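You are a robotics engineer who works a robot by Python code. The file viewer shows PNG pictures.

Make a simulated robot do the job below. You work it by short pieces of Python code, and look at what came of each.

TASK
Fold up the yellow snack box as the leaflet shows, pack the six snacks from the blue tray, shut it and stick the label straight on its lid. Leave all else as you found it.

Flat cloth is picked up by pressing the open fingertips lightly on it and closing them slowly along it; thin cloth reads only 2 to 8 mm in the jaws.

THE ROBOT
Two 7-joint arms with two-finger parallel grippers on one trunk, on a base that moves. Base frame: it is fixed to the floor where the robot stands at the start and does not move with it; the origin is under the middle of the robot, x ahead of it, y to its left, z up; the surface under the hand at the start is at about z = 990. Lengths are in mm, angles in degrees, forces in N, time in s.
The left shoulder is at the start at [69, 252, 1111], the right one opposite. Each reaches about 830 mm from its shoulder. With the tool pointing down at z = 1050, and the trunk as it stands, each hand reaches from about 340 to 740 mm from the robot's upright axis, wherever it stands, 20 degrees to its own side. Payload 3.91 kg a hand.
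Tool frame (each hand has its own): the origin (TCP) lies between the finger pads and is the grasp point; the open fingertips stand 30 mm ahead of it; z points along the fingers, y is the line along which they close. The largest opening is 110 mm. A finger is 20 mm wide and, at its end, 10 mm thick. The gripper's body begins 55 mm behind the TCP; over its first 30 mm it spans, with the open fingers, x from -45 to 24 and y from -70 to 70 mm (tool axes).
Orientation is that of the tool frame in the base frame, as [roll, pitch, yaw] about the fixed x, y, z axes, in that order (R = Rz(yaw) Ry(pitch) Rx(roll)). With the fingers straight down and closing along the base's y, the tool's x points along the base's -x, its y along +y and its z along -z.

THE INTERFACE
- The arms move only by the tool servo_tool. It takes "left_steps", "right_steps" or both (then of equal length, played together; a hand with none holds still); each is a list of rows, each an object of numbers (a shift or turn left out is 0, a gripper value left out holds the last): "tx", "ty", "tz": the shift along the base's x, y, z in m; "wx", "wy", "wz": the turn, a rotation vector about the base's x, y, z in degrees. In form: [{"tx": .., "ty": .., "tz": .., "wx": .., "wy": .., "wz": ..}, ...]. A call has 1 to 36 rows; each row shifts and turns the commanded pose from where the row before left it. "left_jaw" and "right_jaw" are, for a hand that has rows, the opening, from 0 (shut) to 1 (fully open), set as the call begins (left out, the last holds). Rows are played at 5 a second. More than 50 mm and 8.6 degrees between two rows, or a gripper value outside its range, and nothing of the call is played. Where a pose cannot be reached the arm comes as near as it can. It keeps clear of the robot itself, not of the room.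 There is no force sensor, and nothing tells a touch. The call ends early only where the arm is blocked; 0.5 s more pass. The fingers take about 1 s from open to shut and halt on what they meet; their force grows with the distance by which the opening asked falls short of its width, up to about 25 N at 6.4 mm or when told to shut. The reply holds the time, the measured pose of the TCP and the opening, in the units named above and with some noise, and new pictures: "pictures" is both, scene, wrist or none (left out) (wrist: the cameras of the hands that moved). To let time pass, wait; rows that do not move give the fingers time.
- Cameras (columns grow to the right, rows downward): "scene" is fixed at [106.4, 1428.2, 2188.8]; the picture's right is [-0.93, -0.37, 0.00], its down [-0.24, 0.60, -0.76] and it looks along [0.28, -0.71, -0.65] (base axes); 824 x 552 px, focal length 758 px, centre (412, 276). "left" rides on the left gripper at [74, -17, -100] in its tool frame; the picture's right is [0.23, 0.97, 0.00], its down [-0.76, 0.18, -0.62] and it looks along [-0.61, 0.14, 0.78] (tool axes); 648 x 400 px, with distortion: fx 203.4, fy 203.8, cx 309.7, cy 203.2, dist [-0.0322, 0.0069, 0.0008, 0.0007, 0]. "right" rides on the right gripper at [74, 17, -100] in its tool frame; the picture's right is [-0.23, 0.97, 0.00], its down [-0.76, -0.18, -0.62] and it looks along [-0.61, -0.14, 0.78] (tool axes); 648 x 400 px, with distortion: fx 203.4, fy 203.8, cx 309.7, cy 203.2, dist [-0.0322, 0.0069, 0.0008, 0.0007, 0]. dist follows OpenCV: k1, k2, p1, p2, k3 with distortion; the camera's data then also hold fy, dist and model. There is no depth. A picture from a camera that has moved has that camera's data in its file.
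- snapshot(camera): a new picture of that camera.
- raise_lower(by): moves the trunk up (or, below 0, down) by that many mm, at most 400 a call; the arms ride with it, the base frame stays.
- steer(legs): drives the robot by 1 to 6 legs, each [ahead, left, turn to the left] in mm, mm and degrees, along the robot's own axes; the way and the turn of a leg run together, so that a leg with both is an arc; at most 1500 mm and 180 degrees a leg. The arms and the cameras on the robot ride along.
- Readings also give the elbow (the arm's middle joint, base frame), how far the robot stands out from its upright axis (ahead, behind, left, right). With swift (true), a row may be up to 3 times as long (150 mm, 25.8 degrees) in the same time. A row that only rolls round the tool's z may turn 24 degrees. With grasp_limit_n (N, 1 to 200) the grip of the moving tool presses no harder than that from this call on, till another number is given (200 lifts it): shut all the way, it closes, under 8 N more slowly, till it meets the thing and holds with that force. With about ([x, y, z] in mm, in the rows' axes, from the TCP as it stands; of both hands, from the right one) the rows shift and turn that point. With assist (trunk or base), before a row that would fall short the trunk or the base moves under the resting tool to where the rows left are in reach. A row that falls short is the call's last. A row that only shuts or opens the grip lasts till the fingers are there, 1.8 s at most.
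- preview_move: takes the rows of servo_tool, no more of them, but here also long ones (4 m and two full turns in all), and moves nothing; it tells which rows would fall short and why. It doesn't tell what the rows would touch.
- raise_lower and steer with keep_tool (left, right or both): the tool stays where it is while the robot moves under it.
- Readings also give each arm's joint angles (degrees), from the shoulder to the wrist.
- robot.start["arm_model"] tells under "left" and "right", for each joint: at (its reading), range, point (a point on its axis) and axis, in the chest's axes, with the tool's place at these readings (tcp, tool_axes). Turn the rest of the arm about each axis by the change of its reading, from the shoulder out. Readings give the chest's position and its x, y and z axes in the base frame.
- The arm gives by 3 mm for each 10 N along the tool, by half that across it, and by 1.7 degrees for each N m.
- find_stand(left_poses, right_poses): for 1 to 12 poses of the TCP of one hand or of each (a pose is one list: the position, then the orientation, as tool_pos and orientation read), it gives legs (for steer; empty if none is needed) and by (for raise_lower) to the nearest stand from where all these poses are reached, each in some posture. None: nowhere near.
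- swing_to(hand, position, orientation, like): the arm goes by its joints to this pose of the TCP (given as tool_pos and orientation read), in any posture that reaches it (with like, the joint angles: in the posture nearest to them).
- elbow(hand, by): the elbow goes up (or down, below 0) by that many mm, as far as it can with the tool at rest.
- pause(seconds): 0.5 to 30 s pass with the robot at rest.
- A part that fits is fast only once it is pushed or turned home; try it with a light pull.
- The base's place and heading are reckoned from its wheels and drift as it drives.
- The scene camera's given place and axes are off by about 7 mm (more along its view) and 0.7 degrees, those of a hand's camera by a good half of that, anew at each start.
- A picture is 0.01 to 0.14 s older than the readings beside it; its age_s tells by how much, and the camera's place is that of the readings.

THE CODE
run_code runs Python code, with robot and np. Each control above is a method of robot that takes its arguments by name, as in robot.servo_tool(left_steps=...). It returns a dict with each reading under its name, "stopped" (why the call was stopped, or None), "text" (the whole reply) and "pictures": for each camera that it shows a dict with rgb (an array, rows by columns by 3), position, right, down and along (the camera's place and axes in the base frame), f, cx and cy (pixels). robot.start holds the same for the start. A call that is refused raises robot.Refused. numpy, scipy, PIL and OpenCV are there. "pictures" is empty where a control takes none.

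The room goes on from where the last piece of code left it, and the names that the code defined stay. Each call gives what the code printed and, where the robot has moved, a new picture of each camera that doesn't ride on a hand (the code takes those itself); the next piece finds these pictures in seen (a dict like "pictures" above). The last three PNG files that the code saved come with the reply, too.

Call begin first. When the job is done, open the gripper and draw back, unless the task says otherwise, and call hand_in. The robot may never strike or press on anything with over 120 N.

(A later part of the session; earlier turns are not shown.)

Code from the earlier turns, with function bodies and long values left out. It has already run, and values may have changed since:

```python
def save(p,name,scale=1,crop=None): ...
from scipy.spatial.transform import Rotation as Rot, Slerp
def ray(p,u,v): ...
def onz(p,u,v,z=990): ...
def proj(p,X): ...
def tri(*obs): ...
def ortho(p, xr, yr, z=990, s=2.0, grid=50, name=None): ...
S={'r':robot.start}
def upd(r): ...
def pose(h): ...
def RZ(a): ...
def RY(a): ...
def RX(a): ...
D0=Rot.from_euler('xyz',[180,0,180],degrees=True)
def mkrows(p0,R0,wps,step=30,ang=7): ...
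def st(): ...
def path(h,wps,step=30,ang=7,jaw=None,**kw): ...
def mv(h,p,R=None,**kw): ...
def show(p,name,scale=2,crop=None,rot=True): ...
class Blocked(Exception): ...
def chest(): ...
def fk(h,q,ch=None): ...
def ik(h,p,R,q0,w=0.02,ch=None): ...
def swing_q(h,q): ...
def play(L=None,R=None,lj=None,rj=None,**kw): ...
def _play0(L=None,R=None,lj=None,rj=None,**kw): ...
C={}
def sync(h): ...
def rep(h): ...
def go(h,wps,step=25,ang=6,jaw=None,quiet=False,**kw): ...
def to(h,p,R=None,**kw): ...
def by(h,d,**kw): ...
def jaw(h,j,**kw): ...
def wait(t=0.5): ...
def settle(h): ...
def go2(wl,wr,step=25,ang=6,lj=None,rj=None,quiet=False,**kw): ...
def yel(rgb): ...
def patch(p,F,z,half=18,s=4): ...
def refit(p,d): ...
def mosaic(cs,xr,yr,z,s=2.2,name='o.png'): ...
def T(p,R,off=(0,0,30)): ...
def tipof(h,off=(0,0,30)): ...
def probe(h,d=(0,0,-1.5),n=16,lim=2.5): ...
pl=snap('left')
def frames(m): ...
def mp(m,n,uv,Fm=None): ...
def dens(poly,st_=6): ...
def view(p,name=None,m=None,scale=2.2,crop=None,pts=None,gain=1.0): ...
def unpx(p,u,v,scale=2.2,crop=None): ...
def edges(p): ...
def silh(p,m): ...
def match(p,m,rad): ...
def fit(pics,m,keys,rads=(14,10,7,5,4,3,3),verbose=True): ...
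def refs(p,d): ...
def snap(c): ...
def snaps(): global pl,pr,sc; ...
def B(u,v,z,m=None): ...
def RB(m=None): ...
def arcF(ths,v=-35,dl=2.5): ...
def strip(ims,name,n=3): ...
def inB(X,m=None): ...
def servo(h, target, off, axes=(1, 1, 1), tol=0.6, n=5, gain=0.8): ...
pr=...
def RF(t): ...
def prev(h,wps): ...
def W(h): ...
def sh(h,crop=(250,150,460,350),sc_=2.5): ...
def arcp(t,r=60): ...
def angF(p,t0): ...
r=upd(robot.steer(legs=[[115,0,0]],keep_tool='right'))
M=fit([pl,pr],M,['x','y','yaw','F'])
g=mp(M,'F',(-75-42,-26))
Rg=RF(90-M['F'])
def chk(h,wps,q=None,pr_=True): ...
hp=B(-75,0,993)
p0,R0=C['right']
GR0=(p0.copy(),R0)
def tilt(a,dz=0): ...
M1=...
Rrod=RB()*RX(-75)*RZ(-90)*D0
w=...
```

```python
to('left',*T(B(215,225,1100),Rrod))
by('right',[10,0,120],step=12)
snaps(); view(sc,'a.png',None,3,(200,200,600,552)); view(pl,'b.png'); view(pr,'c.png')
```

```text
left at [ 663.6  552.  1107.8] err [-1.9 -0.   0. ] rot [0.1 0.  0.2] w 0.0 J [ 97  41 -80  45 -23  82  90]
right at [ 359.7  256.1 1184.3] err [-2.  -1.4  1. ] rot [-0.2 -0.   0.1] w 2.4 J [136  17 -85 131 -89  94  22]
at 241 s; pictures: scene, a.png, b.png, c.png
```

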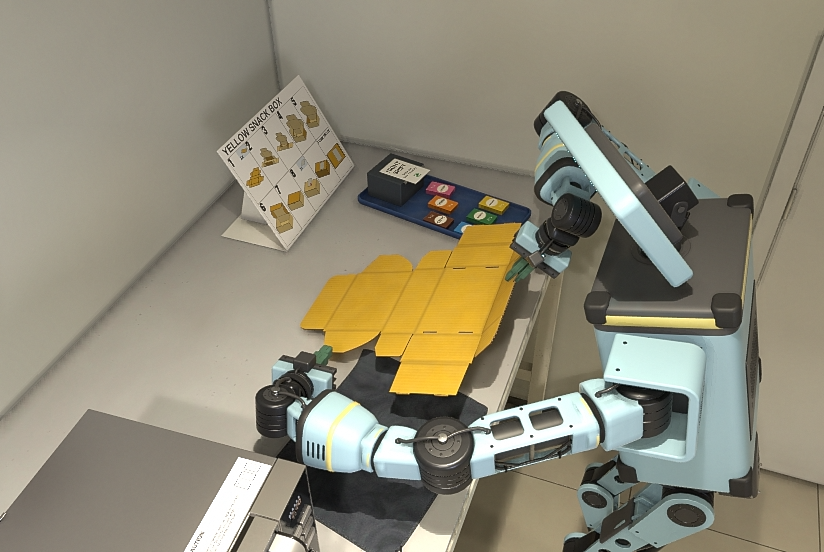

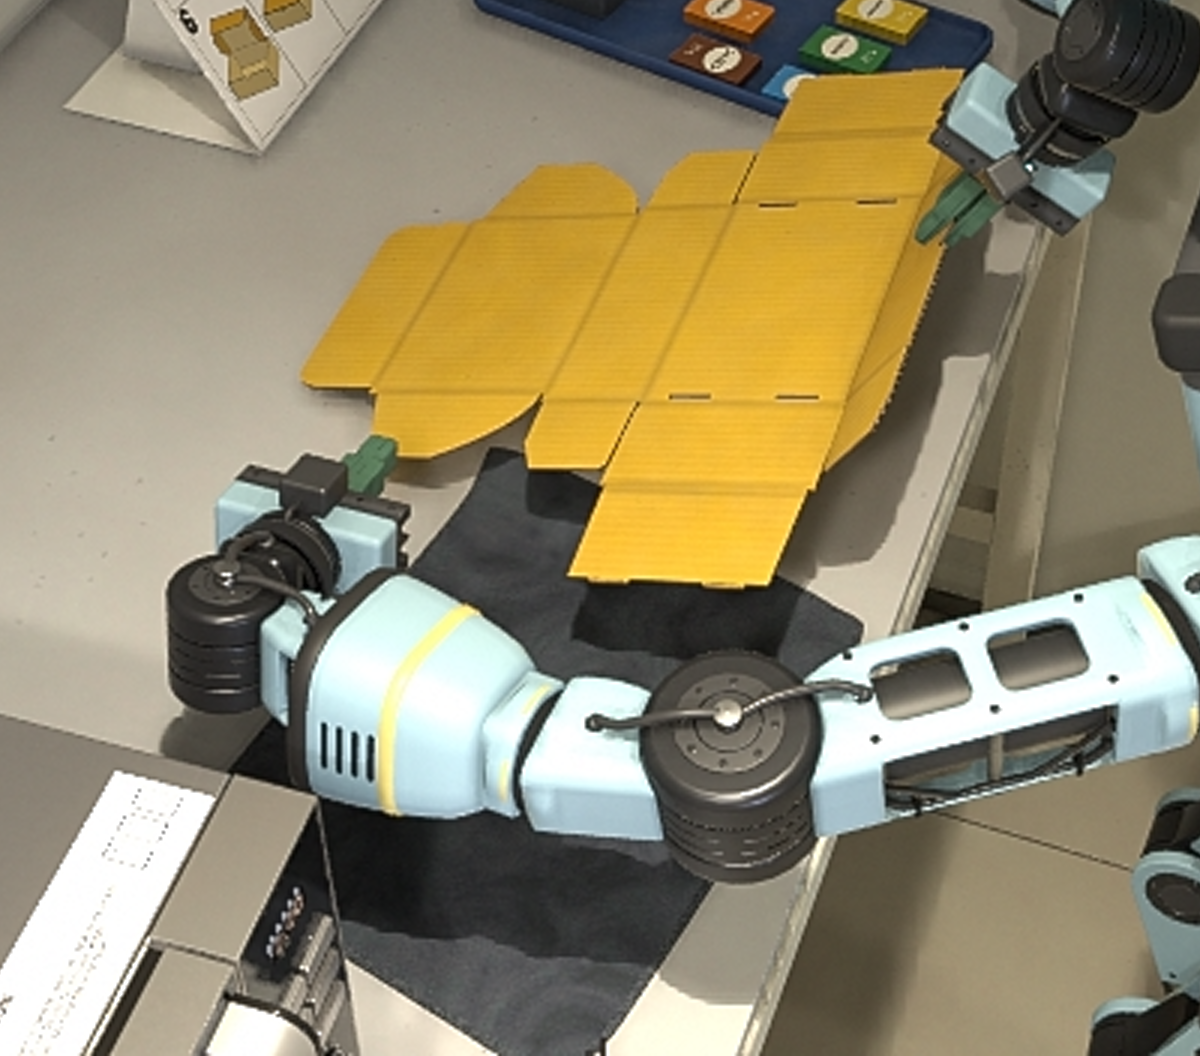

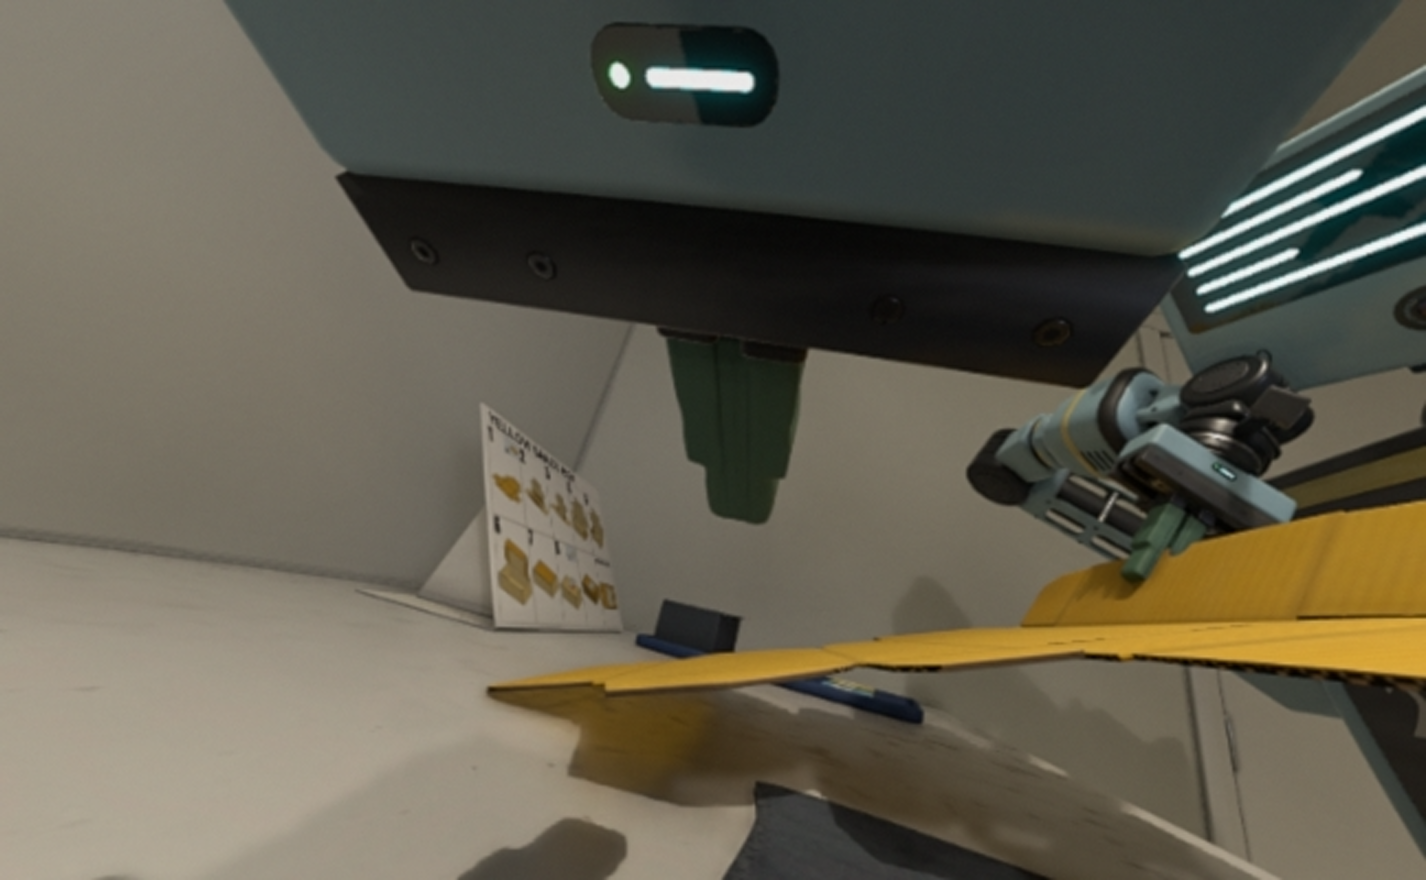

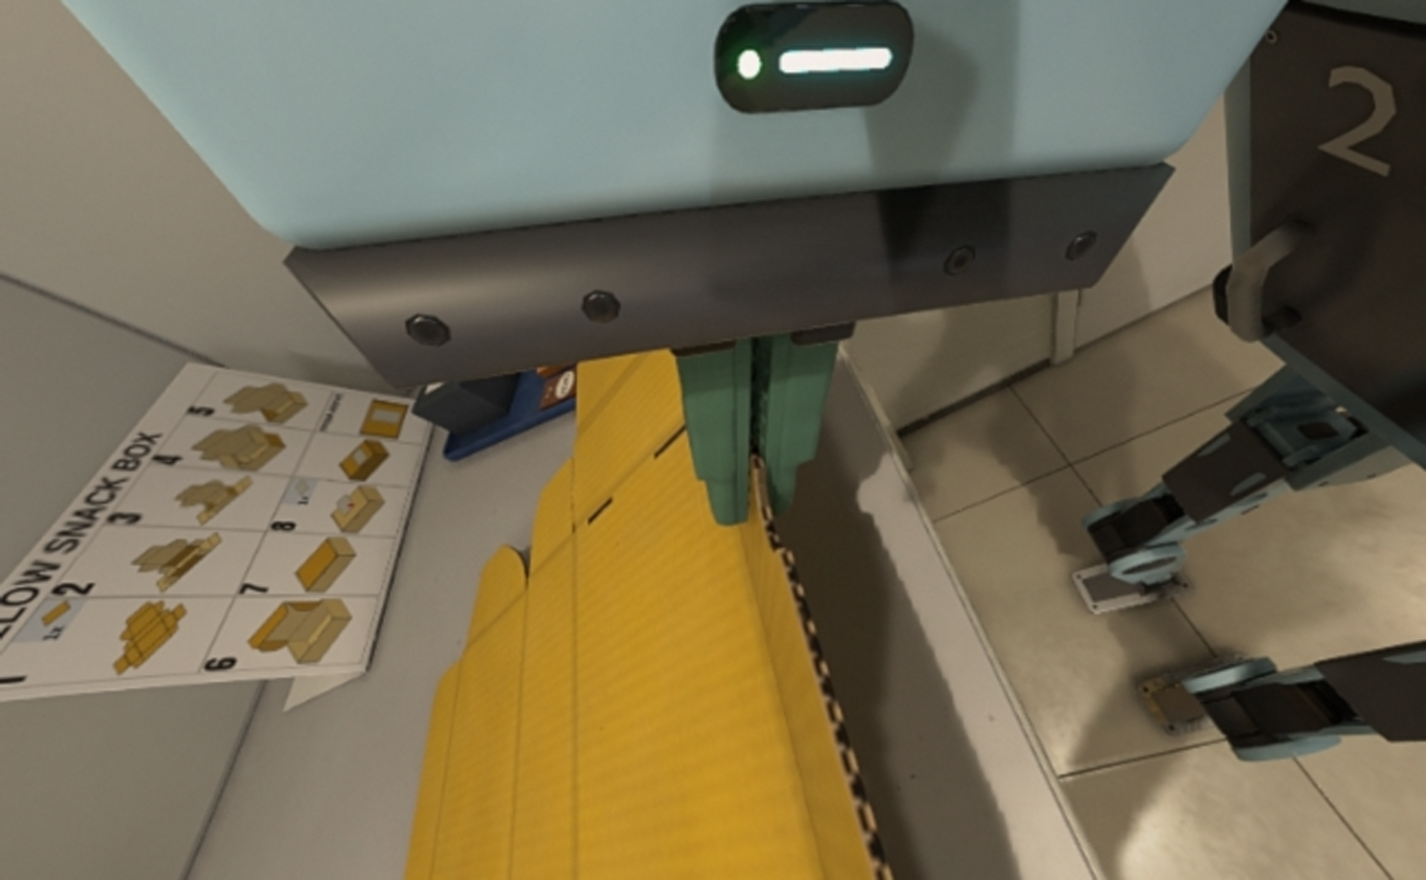

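```python
M1=fit([pl,pr,sc],dict(M,pitch=13,F=46,z=1103,x=M['x']+8),['x','y','yaw','z','pitch','roll','F','B','lid','SL','SR'],rads=(20,14,10,7,5,4,3)); view(sc,'a.png',M1,3,(200,200,600,552))
print(mp(M1,'WL',[(190,158),(214,171),(264,171)]),mp(M1,'BL',[(80,180),(135,180)]),mp(M1,'lid',[(160,103),(235,103)]))
p0,R0=C['left']
for sg in(1,-1): print(sg,ik('left',p0,R0*RZ(20*sg),S['r']['left_joint angles'])[0])
```

```text
{'x': 470.4, 'y': 284.4, 'yaw': 3.5, 'z': 1097.6, 'F': 45.8, 'pitch': 15.8, 'roll': 1.1, 'B': -1.5, 'lid': -0.0, 'SL': -1.3, 'SR': 0.5} res 0.53 {'F': 112, 'B': 5, 'lid': 30, 'tuck': 268, 'FL': 55, 'BL': 76, 'SL': 19, 'PL': 7, 'IL': 112, 'WL': 87, 'FR': 41, 'BR': 115, 'SR': 18, 'PR': 17, 'IR': 146, 'WR': 204}
[[ 643.   453.4 1045.7]
 [ 665.2  467.8 1038.8]
 [ 712.8  470.8 1023.8]] [[ 537.   468.9 1078.9]
 [ 589.4  472.1 1062.5]] [[ 617.6  396.8 1053.7]
 [ 689.   401.2 1031.2]]
1 [ 96.2  40.  -76.7  44.3 -25.2  83.4  70.1]
-1 [ 98.6  40.4 -83.1  44.3 -20.2  82.6 108.2]
at 241 s; pictures: a.png
```

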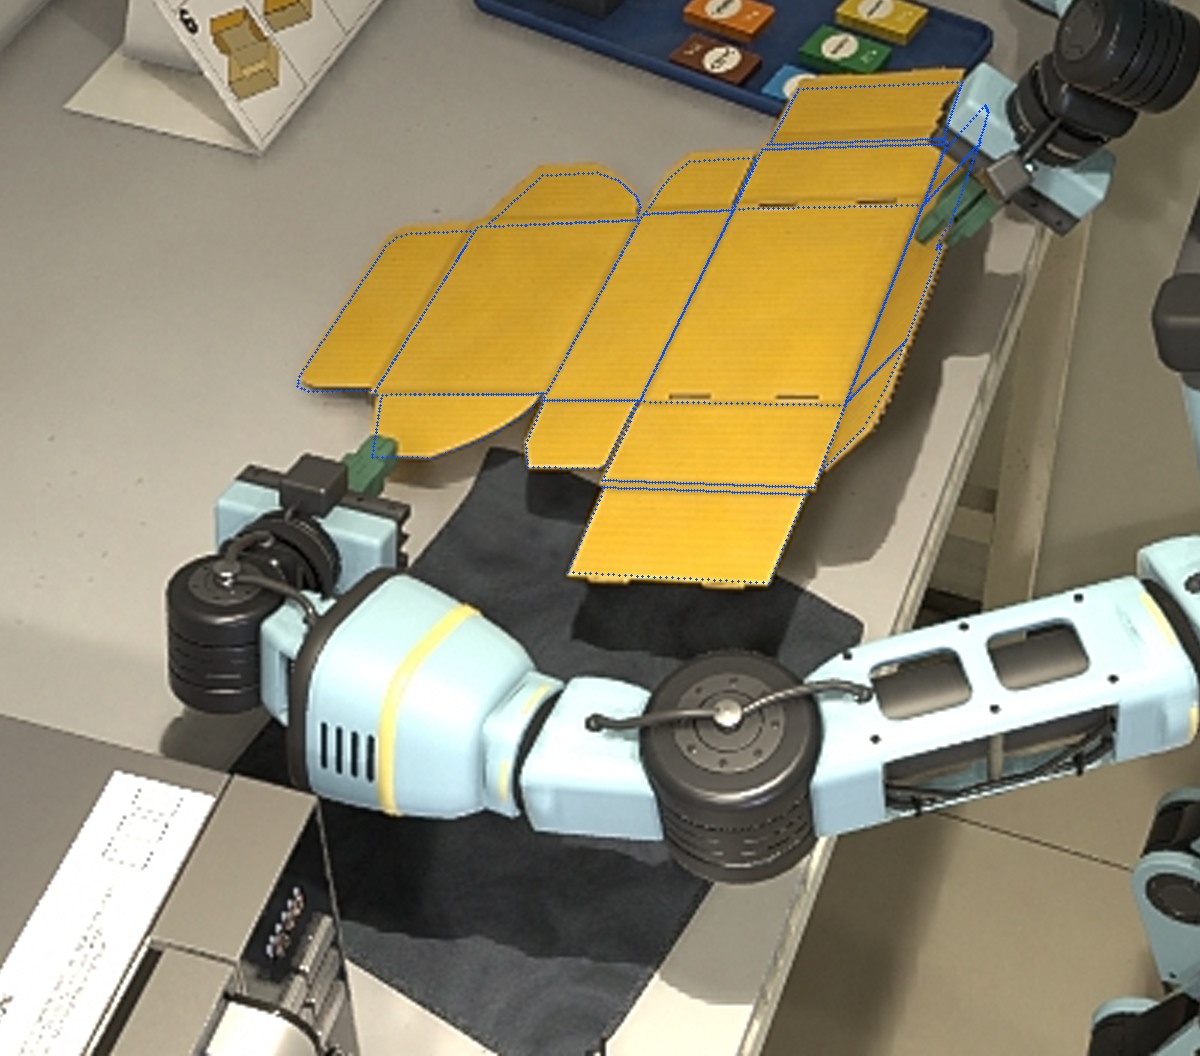

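```python
p,R=tilt(12,173); to('right',p+[18,0,0],R,step=10,ang=3)
p0,R0=C['left']
go('left',[(p0,R0*RZ(a)) for a in (60,120,180)],ang=8)
Rrod=RB()*RX(-70)*RZ(90)*D0; print(Rrod.as_matrix().T)
to('left',*T([672,505,1045],Rrod),step=15)
snaps(); M1=fit([pl,pr,sc],dict(M1,pitch=21,F=52,z=1135,x=M1['x']+4),['x','y','yaw','z','pitch','roll','F','B','lid','SL','SR'],rads=(20,14,10,7,5,4,3)); view(pl,'a.png',M1)
print(mp(M1,'WL',[(190,158),(214,171),(264,171)]),mp(M1,'BL',[(80,180),(135,180)]),mp(M1,'lid',[(160,103),(235,103)]))
```

```text
right at [ 382.7  256.5 1236. ] err [-1.9 -1.7  1. ] rot [ 0.1 -0.1 -0. ] w 2.4 J [136  19 -80 116 -75  97   6]
left at [ 665.5  550.5 1107.7] err [-0.  -1.5 -0.1] rot [-0.1 -0.2 -0.2] w 0.0 J [ 88  37 -54  45 -43  88 -84]
[[ 0.  -0.3  0.9]
 [-1.  -0.   0. ]
 [ 0.  -0.9 -0.3]]
left at [ 670.9  531.3 1052.9] err [ 0.2 -1.9 -2.4] rot [-0.3  0.2 -0.2] w 0.0 J [ 86  34 -56  43 -47  85 -87]
{'x': 474.5, 'y': 284.7, 'yaw': 3.0, 'z': 1134.3, 'F': 54.0, 'pitch': 20.9, 'roll': 0.2, 'B': -1.0, 'lid': -2.1, 'SL': -0.0, 'SR': 0.2} res 0.62 {'B': 2, 'lid': 18, 'tuck': 264, 'BL': 76, 'SL': 21, 'PL': 7, 'IL': 113, 'WL': 124, 'BR': 68, 'WR': 194, 'F': 69, 'SR': 8, 'PR': 5, 'IR': 25, 'FL': 52}
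[[ 642.4  451.8 1063.8]
 [ 663.6  465.9 1054.1]
 [ 709.2  468.4 1033.7]] [[ 539.9  468.4 1106.3]
 [ 590.8  471.1 1085.7]] [[ 617.8  395.4 1075.8]
 [ 686.2  399.  1045.3]]
at 249 s; pictures: scene, a.png
```

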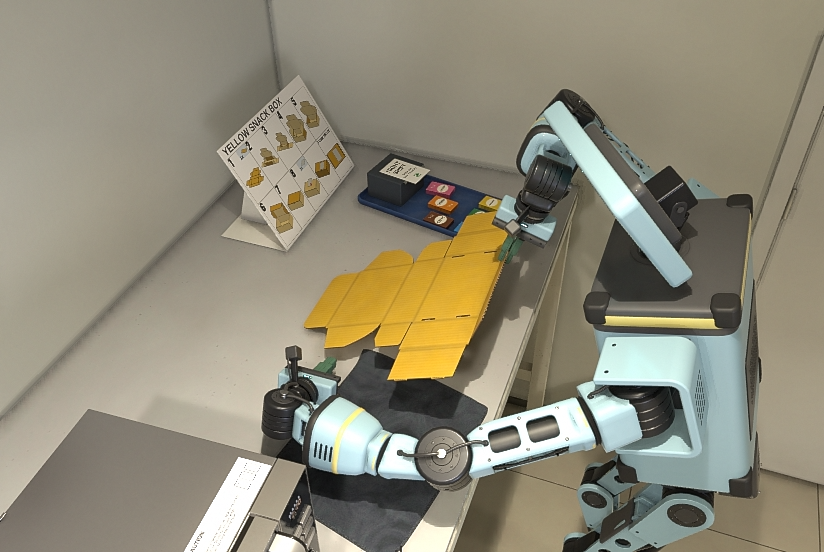

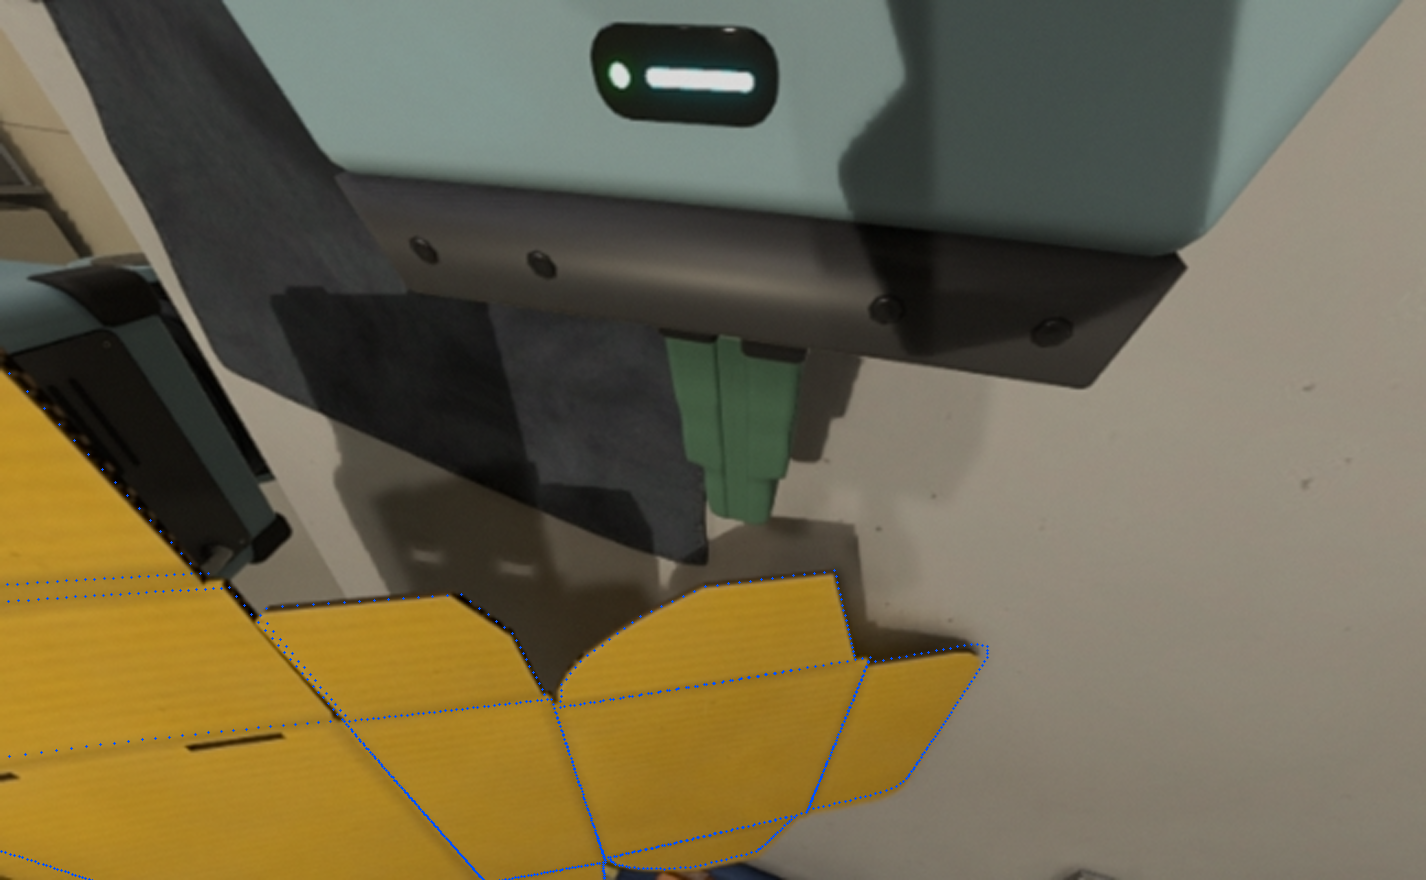

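```python
go('left',[T([650,490,1035],Rrod),T([650,470,1027],Rrod),T([650,404,1021],Rrod)],step=12)
pl=snap('left'); view(pl,'a.png')
Mn=dict(x=470,y=277,yaw=1.0,z=993,F=85)
def moveM(pose0,m0,m1,dz=0):
    Q=RZ(m1['yaw']-m0['yaw']); c0=np.array([m0['x'],m0['y'],0]); c1=np.array([m1['x'],m1['y'],dz])
    return (c1+Q.apply(pose0[0]-c0),Q*pose0[1])
go2([T([655,398,1040],Rrod),T([660,394,1055],Rrod),T([660,394,1055],Rrod)],[moveM(tilt(8,100),M,Mn),moveM(GR0,M,Mn,15),moveM(GR0,M,Mn,-1.5)],step=12,ang=2)
snaps(); M1=fit([pl,pr,sc],dict(Mn,B=28,lid=0),['x','y','yaw','z','pitch','F','B','lid','WL'],rads=(20,14,10,7,5,4,3)); view(pl,'b.png',M1); view(sc,'c.png',M1,3,(200,200,600,552))
```

```text
left at [ 647.6  431.6 1030.7] err [-1.1 -0.6 -0.6] rot [-0.1  0.2 -0.1] w 0.0 J [ 80  34 -57  62 -50  69 -78]
left at [ 657.1  421.2 1064.7] err [-1.6 -1.  -0.6] rot [-0.1 -0.2 -0.1] w 0.0 J [ 84  32 -59  61 -50  69 -76]
right at [ 385.4  246.1 1064.9] err [-2.9 -3.5  1.3] rot [ 0.  -0.6 -0.4] w 2.8 J [118  21 -94 122 -87  85  10]
{'x': 467.2, 'y': 268.2, 'yaw': 0.4, 'z': 1017.1, 'F': 104.1, 'B': -3.5, 'lid': 4.5, 'pitch': -18.8, 'WL': 4.9} res 0.55 {'F': 146, 'lid': 10, 'tuck': 114, 'FL': 36, 'BL': 49, 'WL': 88, 'FR': 40, 'BR': 75, 'SR': 7, 'PR': 9, 'IR': 140, 'WR': 92, 'base': 58, 'SL': 29, 'PL': 4, 'IL': 75}
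at 255 s; pictures: scene, a.png, b.png, c.png
```

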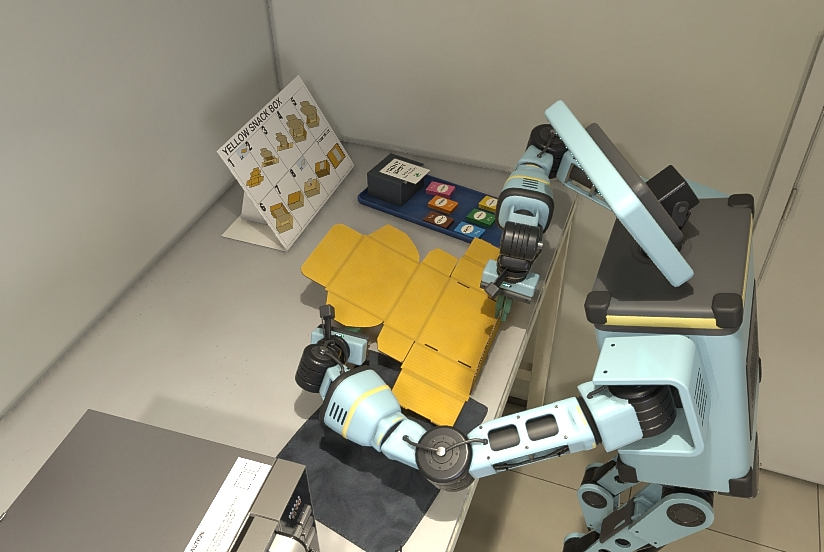

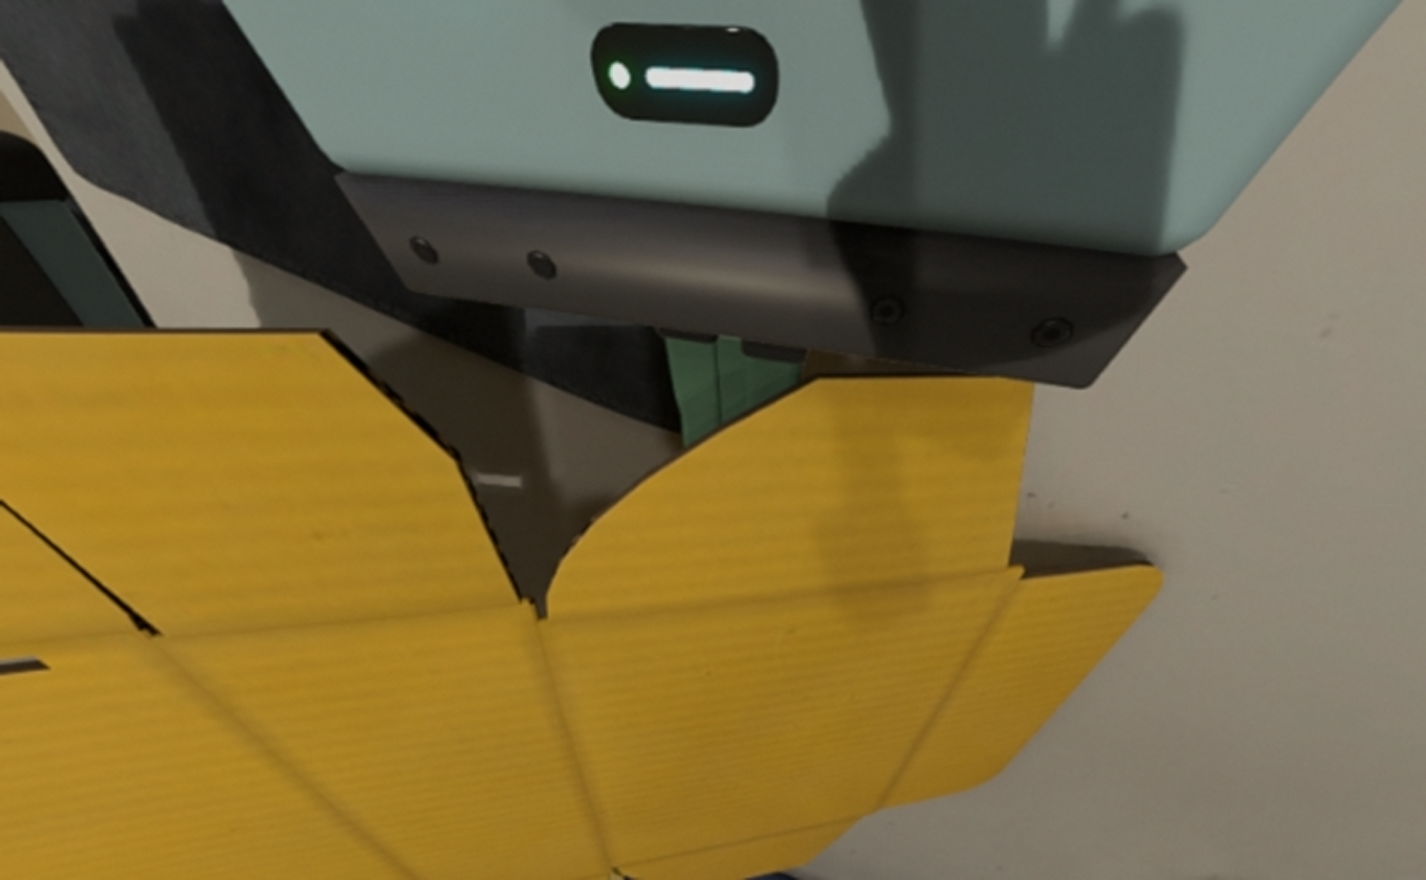

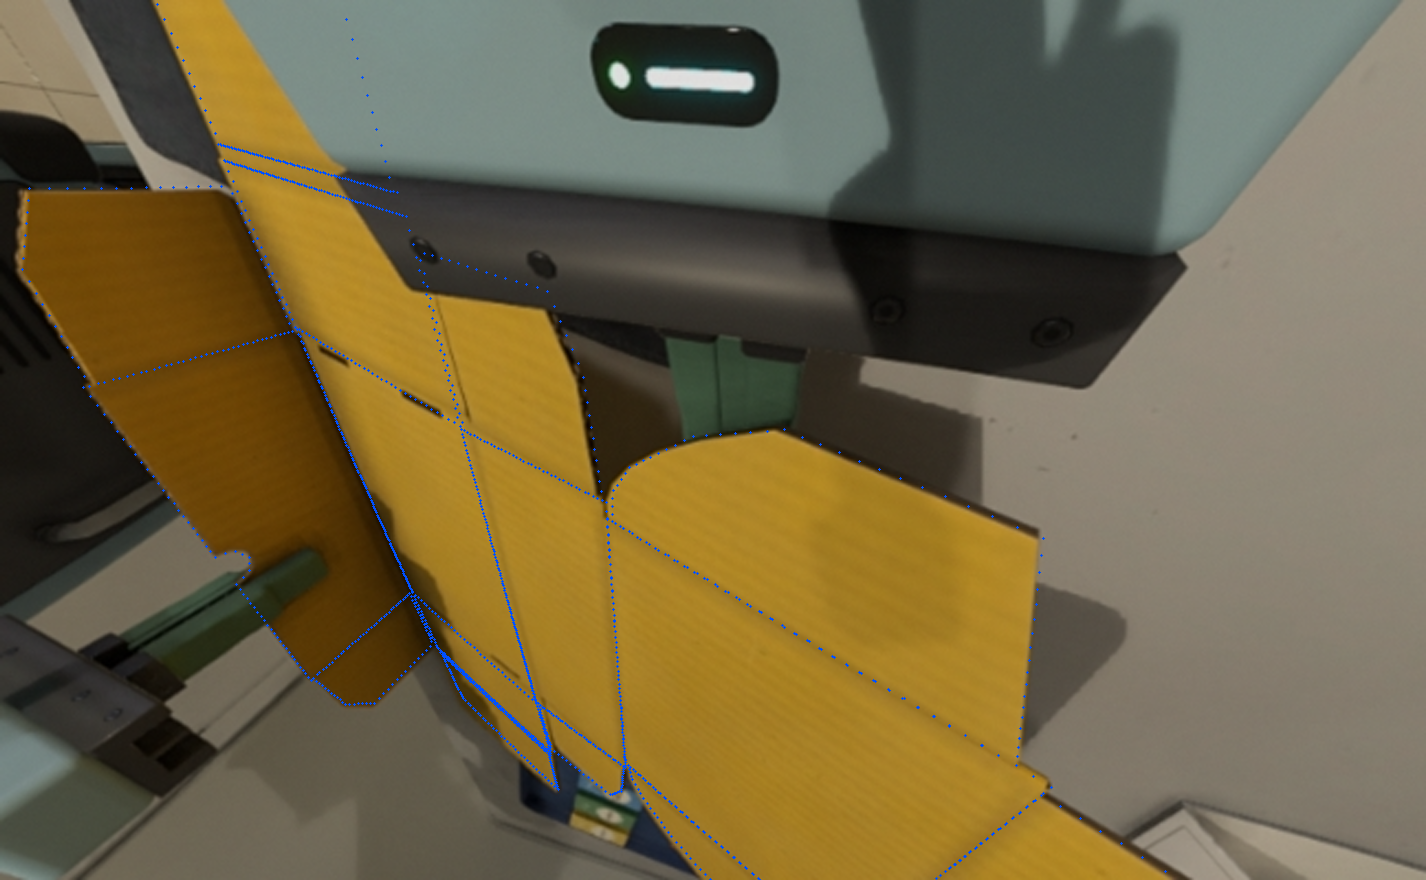

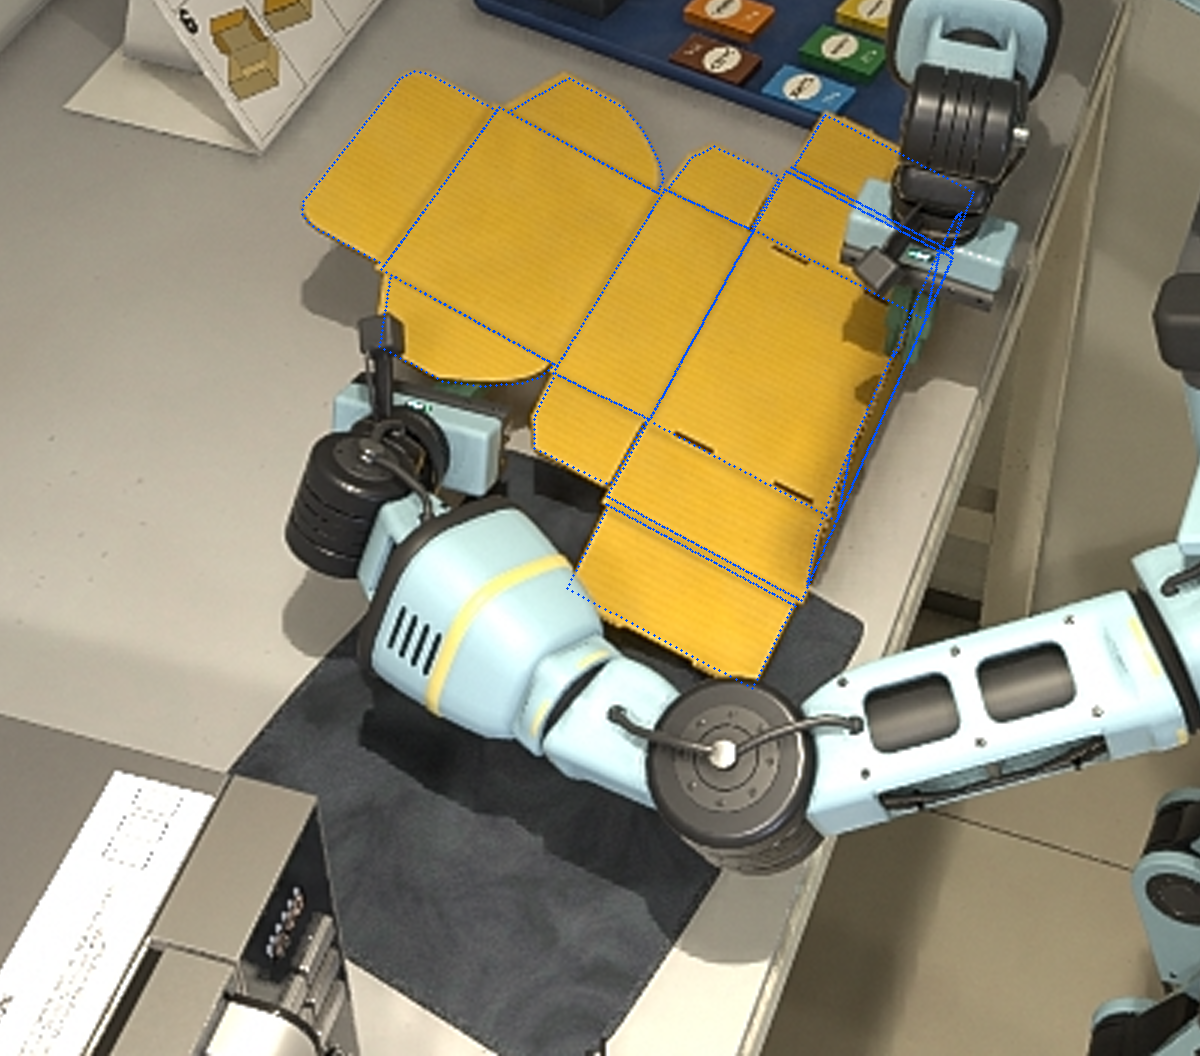

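```python
jaw('right',30/110)
by('right',[-5,0,75],step=15)
M=dict(x=471,y=268,yaw=0.4,z=993,F=85)
RH=RB()*RY(-8)*D0
to('right',*T(B(-10,-15,1110),RH),jaw=1)
snaps(); M1=fit([pl,pr,sc],M1,['x','y','yaw','z','pitch','roll','F','B','lid','WL'],rads=(20,14,10,7,5,4,3)); view(pr,'a.png',M1)
```

```text
right at [ 383.6  247.3 1140.3] err [ 0.3 -2.3  1.7] rot [-0.1 -0.2  0. ] w 29.7 J [125  21 -86 119 -76  91   7]
right at [ 455.   250.4 1141.2] err [-1.9 -2.5  1.5] rot [ 0.4 -0.2  0.1] w 110.3 J [120  20 -84 107 -84  95 -93]
{'x': 479.0, 'y': 269.3, 'yaw': -0.8, 'z': 1026.6, 'F': 113.0, 'B': -1.0, 'lid': 4.1, 'pitch': -11.3, 'WL': 4.4, 'roll': 4.2} res 0.84 {'F': 40, 'B': 2, 'lid': 10, 'tuck': 120, 'BL': 64, 'WL': 94, 'FR': 2, 'BR': 86, 'SR': 7, 'PR': 12, 'IR': 239, 'WR': 110, 'SL': 13, 'PL': 6, 'IL': 129, 'FL': 1}
at 261 s; pictures: scene, a.png
```

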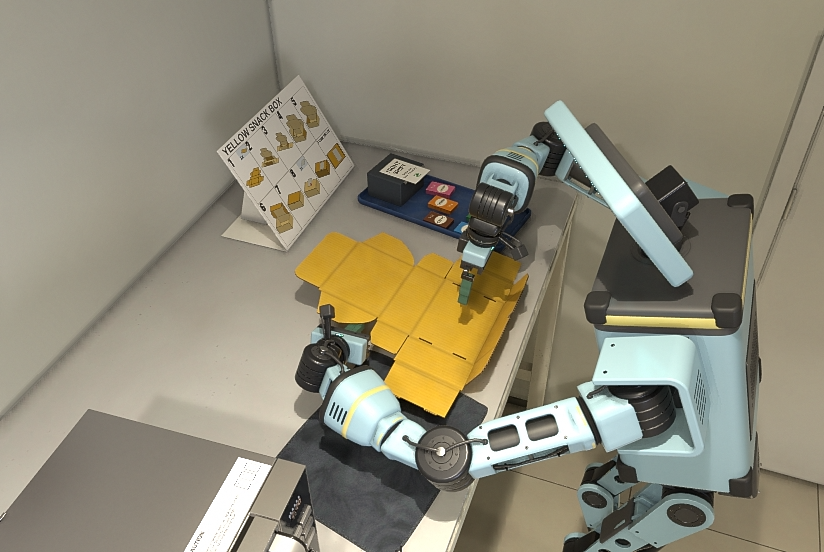

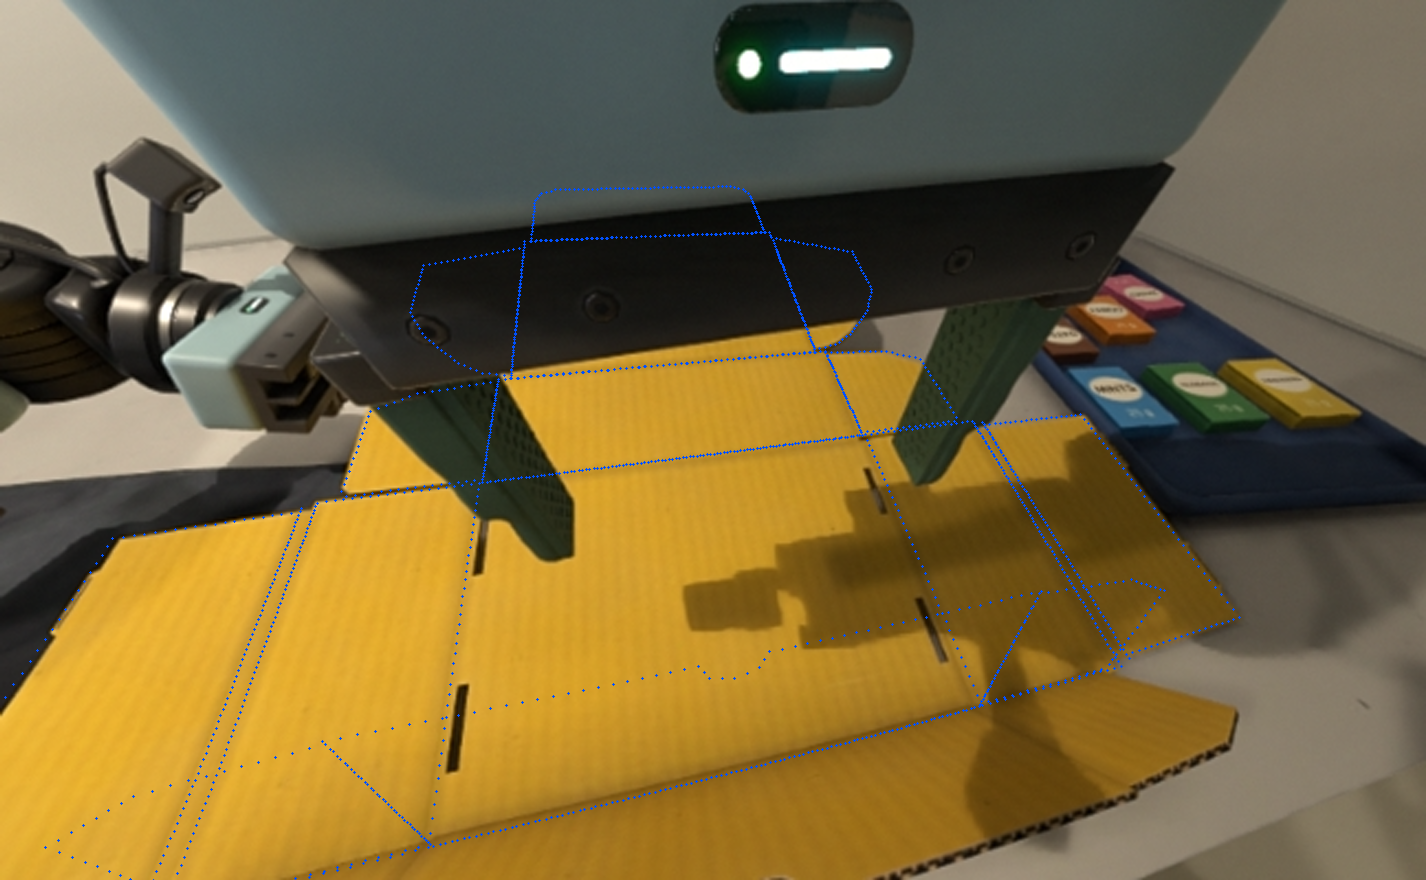

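```python
to('right',*T([474,258,1045],RH)); to('right',*T([474,258,1003],RH),step=10); servo('right',[474,258,1003],(0,0,30),axes=(0,0,1),tol=1); to('right',*T([474,258,989.5],RH),step=5)
snaps(); M1=fit([pl,pr,sc],dict(x=478,y=269,yaw=-0.8,z=993,F=78,B=25,lid=10,WL=10),['x','y','yaw','F','B','lid','WL'],rads=(20,14,10,7,5,4,3)); view(pl,'b.png',M1); view(sc,'c.png',M1,3,(200,150,600,500))
```

```text
right at [ 469.5  255.9 1078.1] err [-0.3 -2.1  3.4] rot [ 0.3 -0.2  0. ] w 110.3 J [114  19 -89 106 -91  91 -94]
right at [ 467.3  256.4 1037.9] err [-2.5 -1.6  5.2] rot [ 0.4 -0.5 -0. ] w 110.3 J [110  19 -92 107 -96  88 -92]
servo left [ 0.   0.  -0.9]
right at [ 471.8  255.6 1024.1] err [ 2.  -2.4  4.9] rot [ 0.2 -0.8 -0.2] w 110.3 J [109  19 -93 107 -98  87 -92]
{'x': 485.1, 'y': 269.4, 'yaw': -1.6, 'z': 993, 'F': 70.0, 'B': 34.7, 'lid': 1.9, 'WL': 22.1} res 0.52 {'F': 120, 'lid': 11, 'FL': 57, 'BL': 42, 'WL': 108, 'BR': 73, 'PR': 4, 'IR': 86, 'WR': 91, 'tuck': 107, 'SL': 11, 'PL': 5, 'IL': 58, 'FR': 26, 'SR': 2}
at 265 s; pictures: scene, b.png, c.png
```

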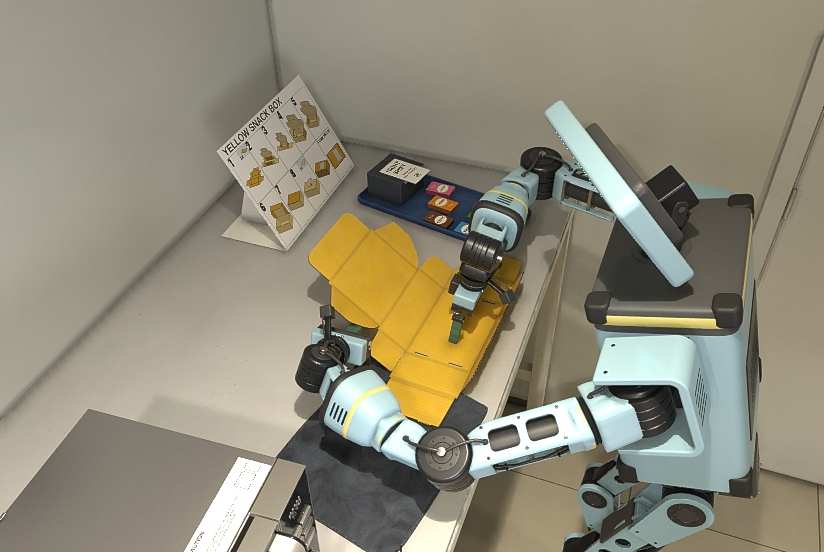

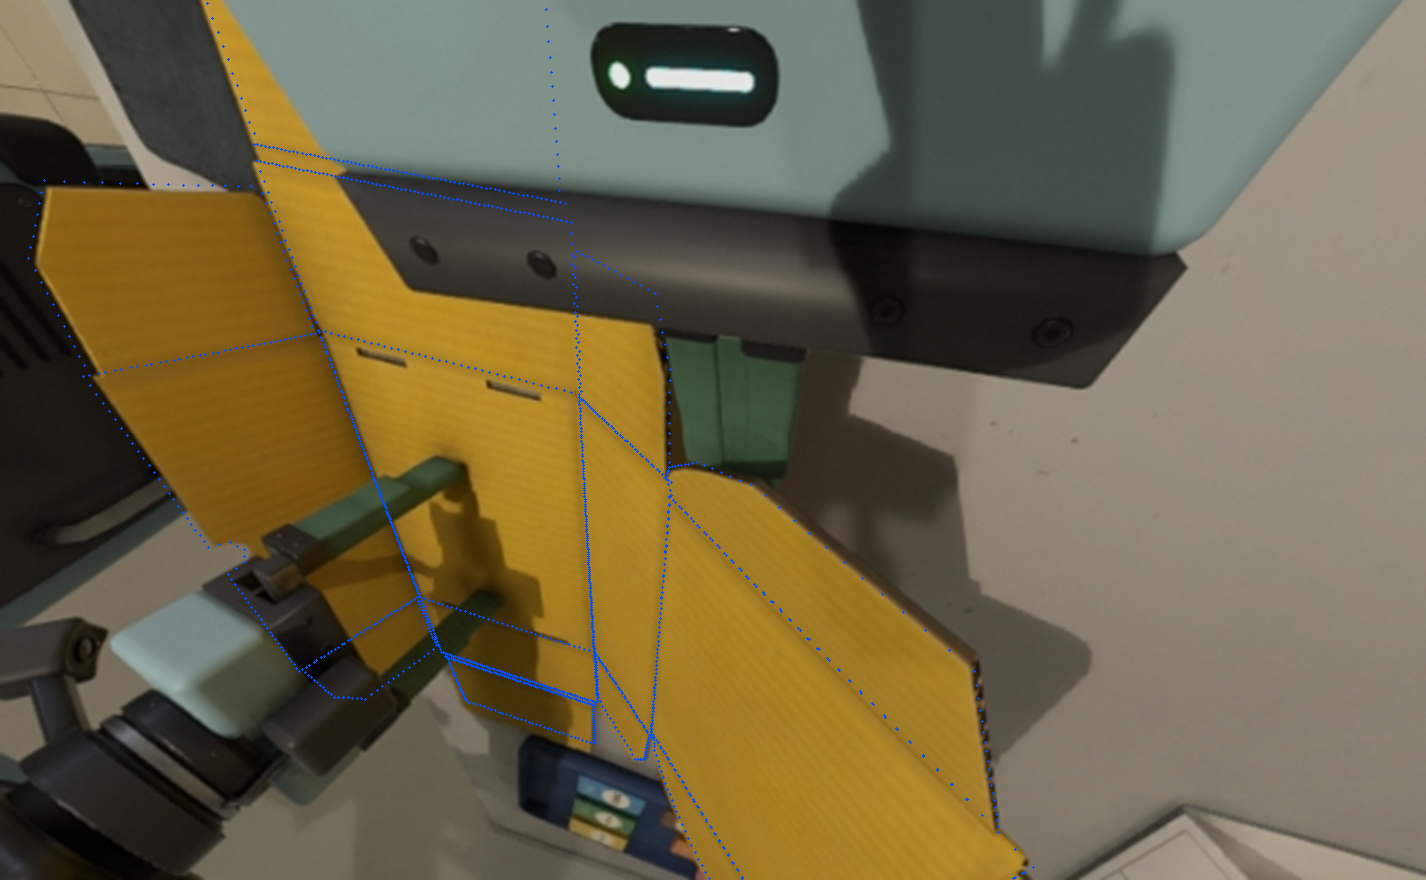

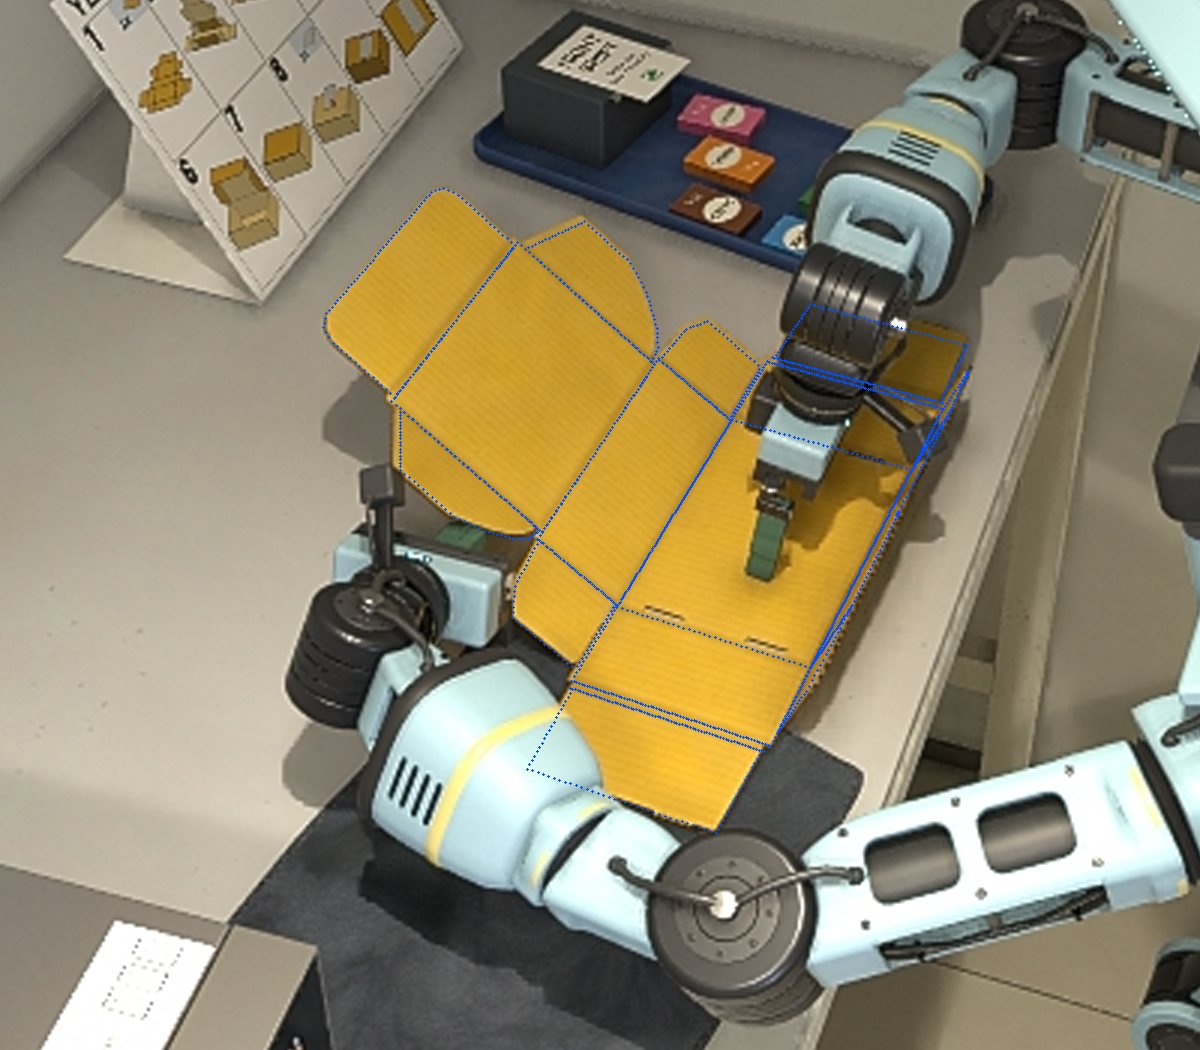

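```python
M=dict(M1)
Rrod=RB()*RX(-72)*RZ(90)*D0
def rodp(t,r=128,v=106):
    t=np.radians(t); return B(75+r*np.cos(t)+11*np.sin(t),v,993+r*np.sin(t)-11*np.cos(t))
go('left',[T(rodp(38,120,122),Rrod),T(rodp(45,126,112),Rrod)]+[T(rodp(t),Rrod) for t in (55,65,75,85,95)],step=12)
snaps(); M1=fit([pl,pr,sc],dict(M,B=90,lid=10,WL=5),['x','y','yaw','F','B','lid','WL'],rads=(20,14,10,7,5,4,3)); view(pl,'b.png',M1); view(sc,'c.png',M1,3,(200,150,600,500))
```

```text
left at [ 560.6  399.2 1130.2] err [-3.1 -2.5 -0.5] rot [-0.  -0.1  0. ] w 0.0 J [ 82  44 -57  91 -49  61 -61]
{'x': 483.8, 'y': 271.6, 'yaw': -1.5, 'z': 993, 'F': 69.9, 'B': 93.1, 'lid': 4.6, 'WL': 9.0} res 0.36 {'base': 25, 'F': 133, 'B': 27, 'lid': 10, 'tuck': 100, 'WL': 34, 'FR': 32, 'BR': 74, 'SR': 27, 'PR': 3, 'IR': 35, 'WR': 71, 'FL': 51, 'BL': 17, 'SL': 7, 'PL': 3, 'IL': 33}
at 268 s; pictures: scene, b.png, c.png
```

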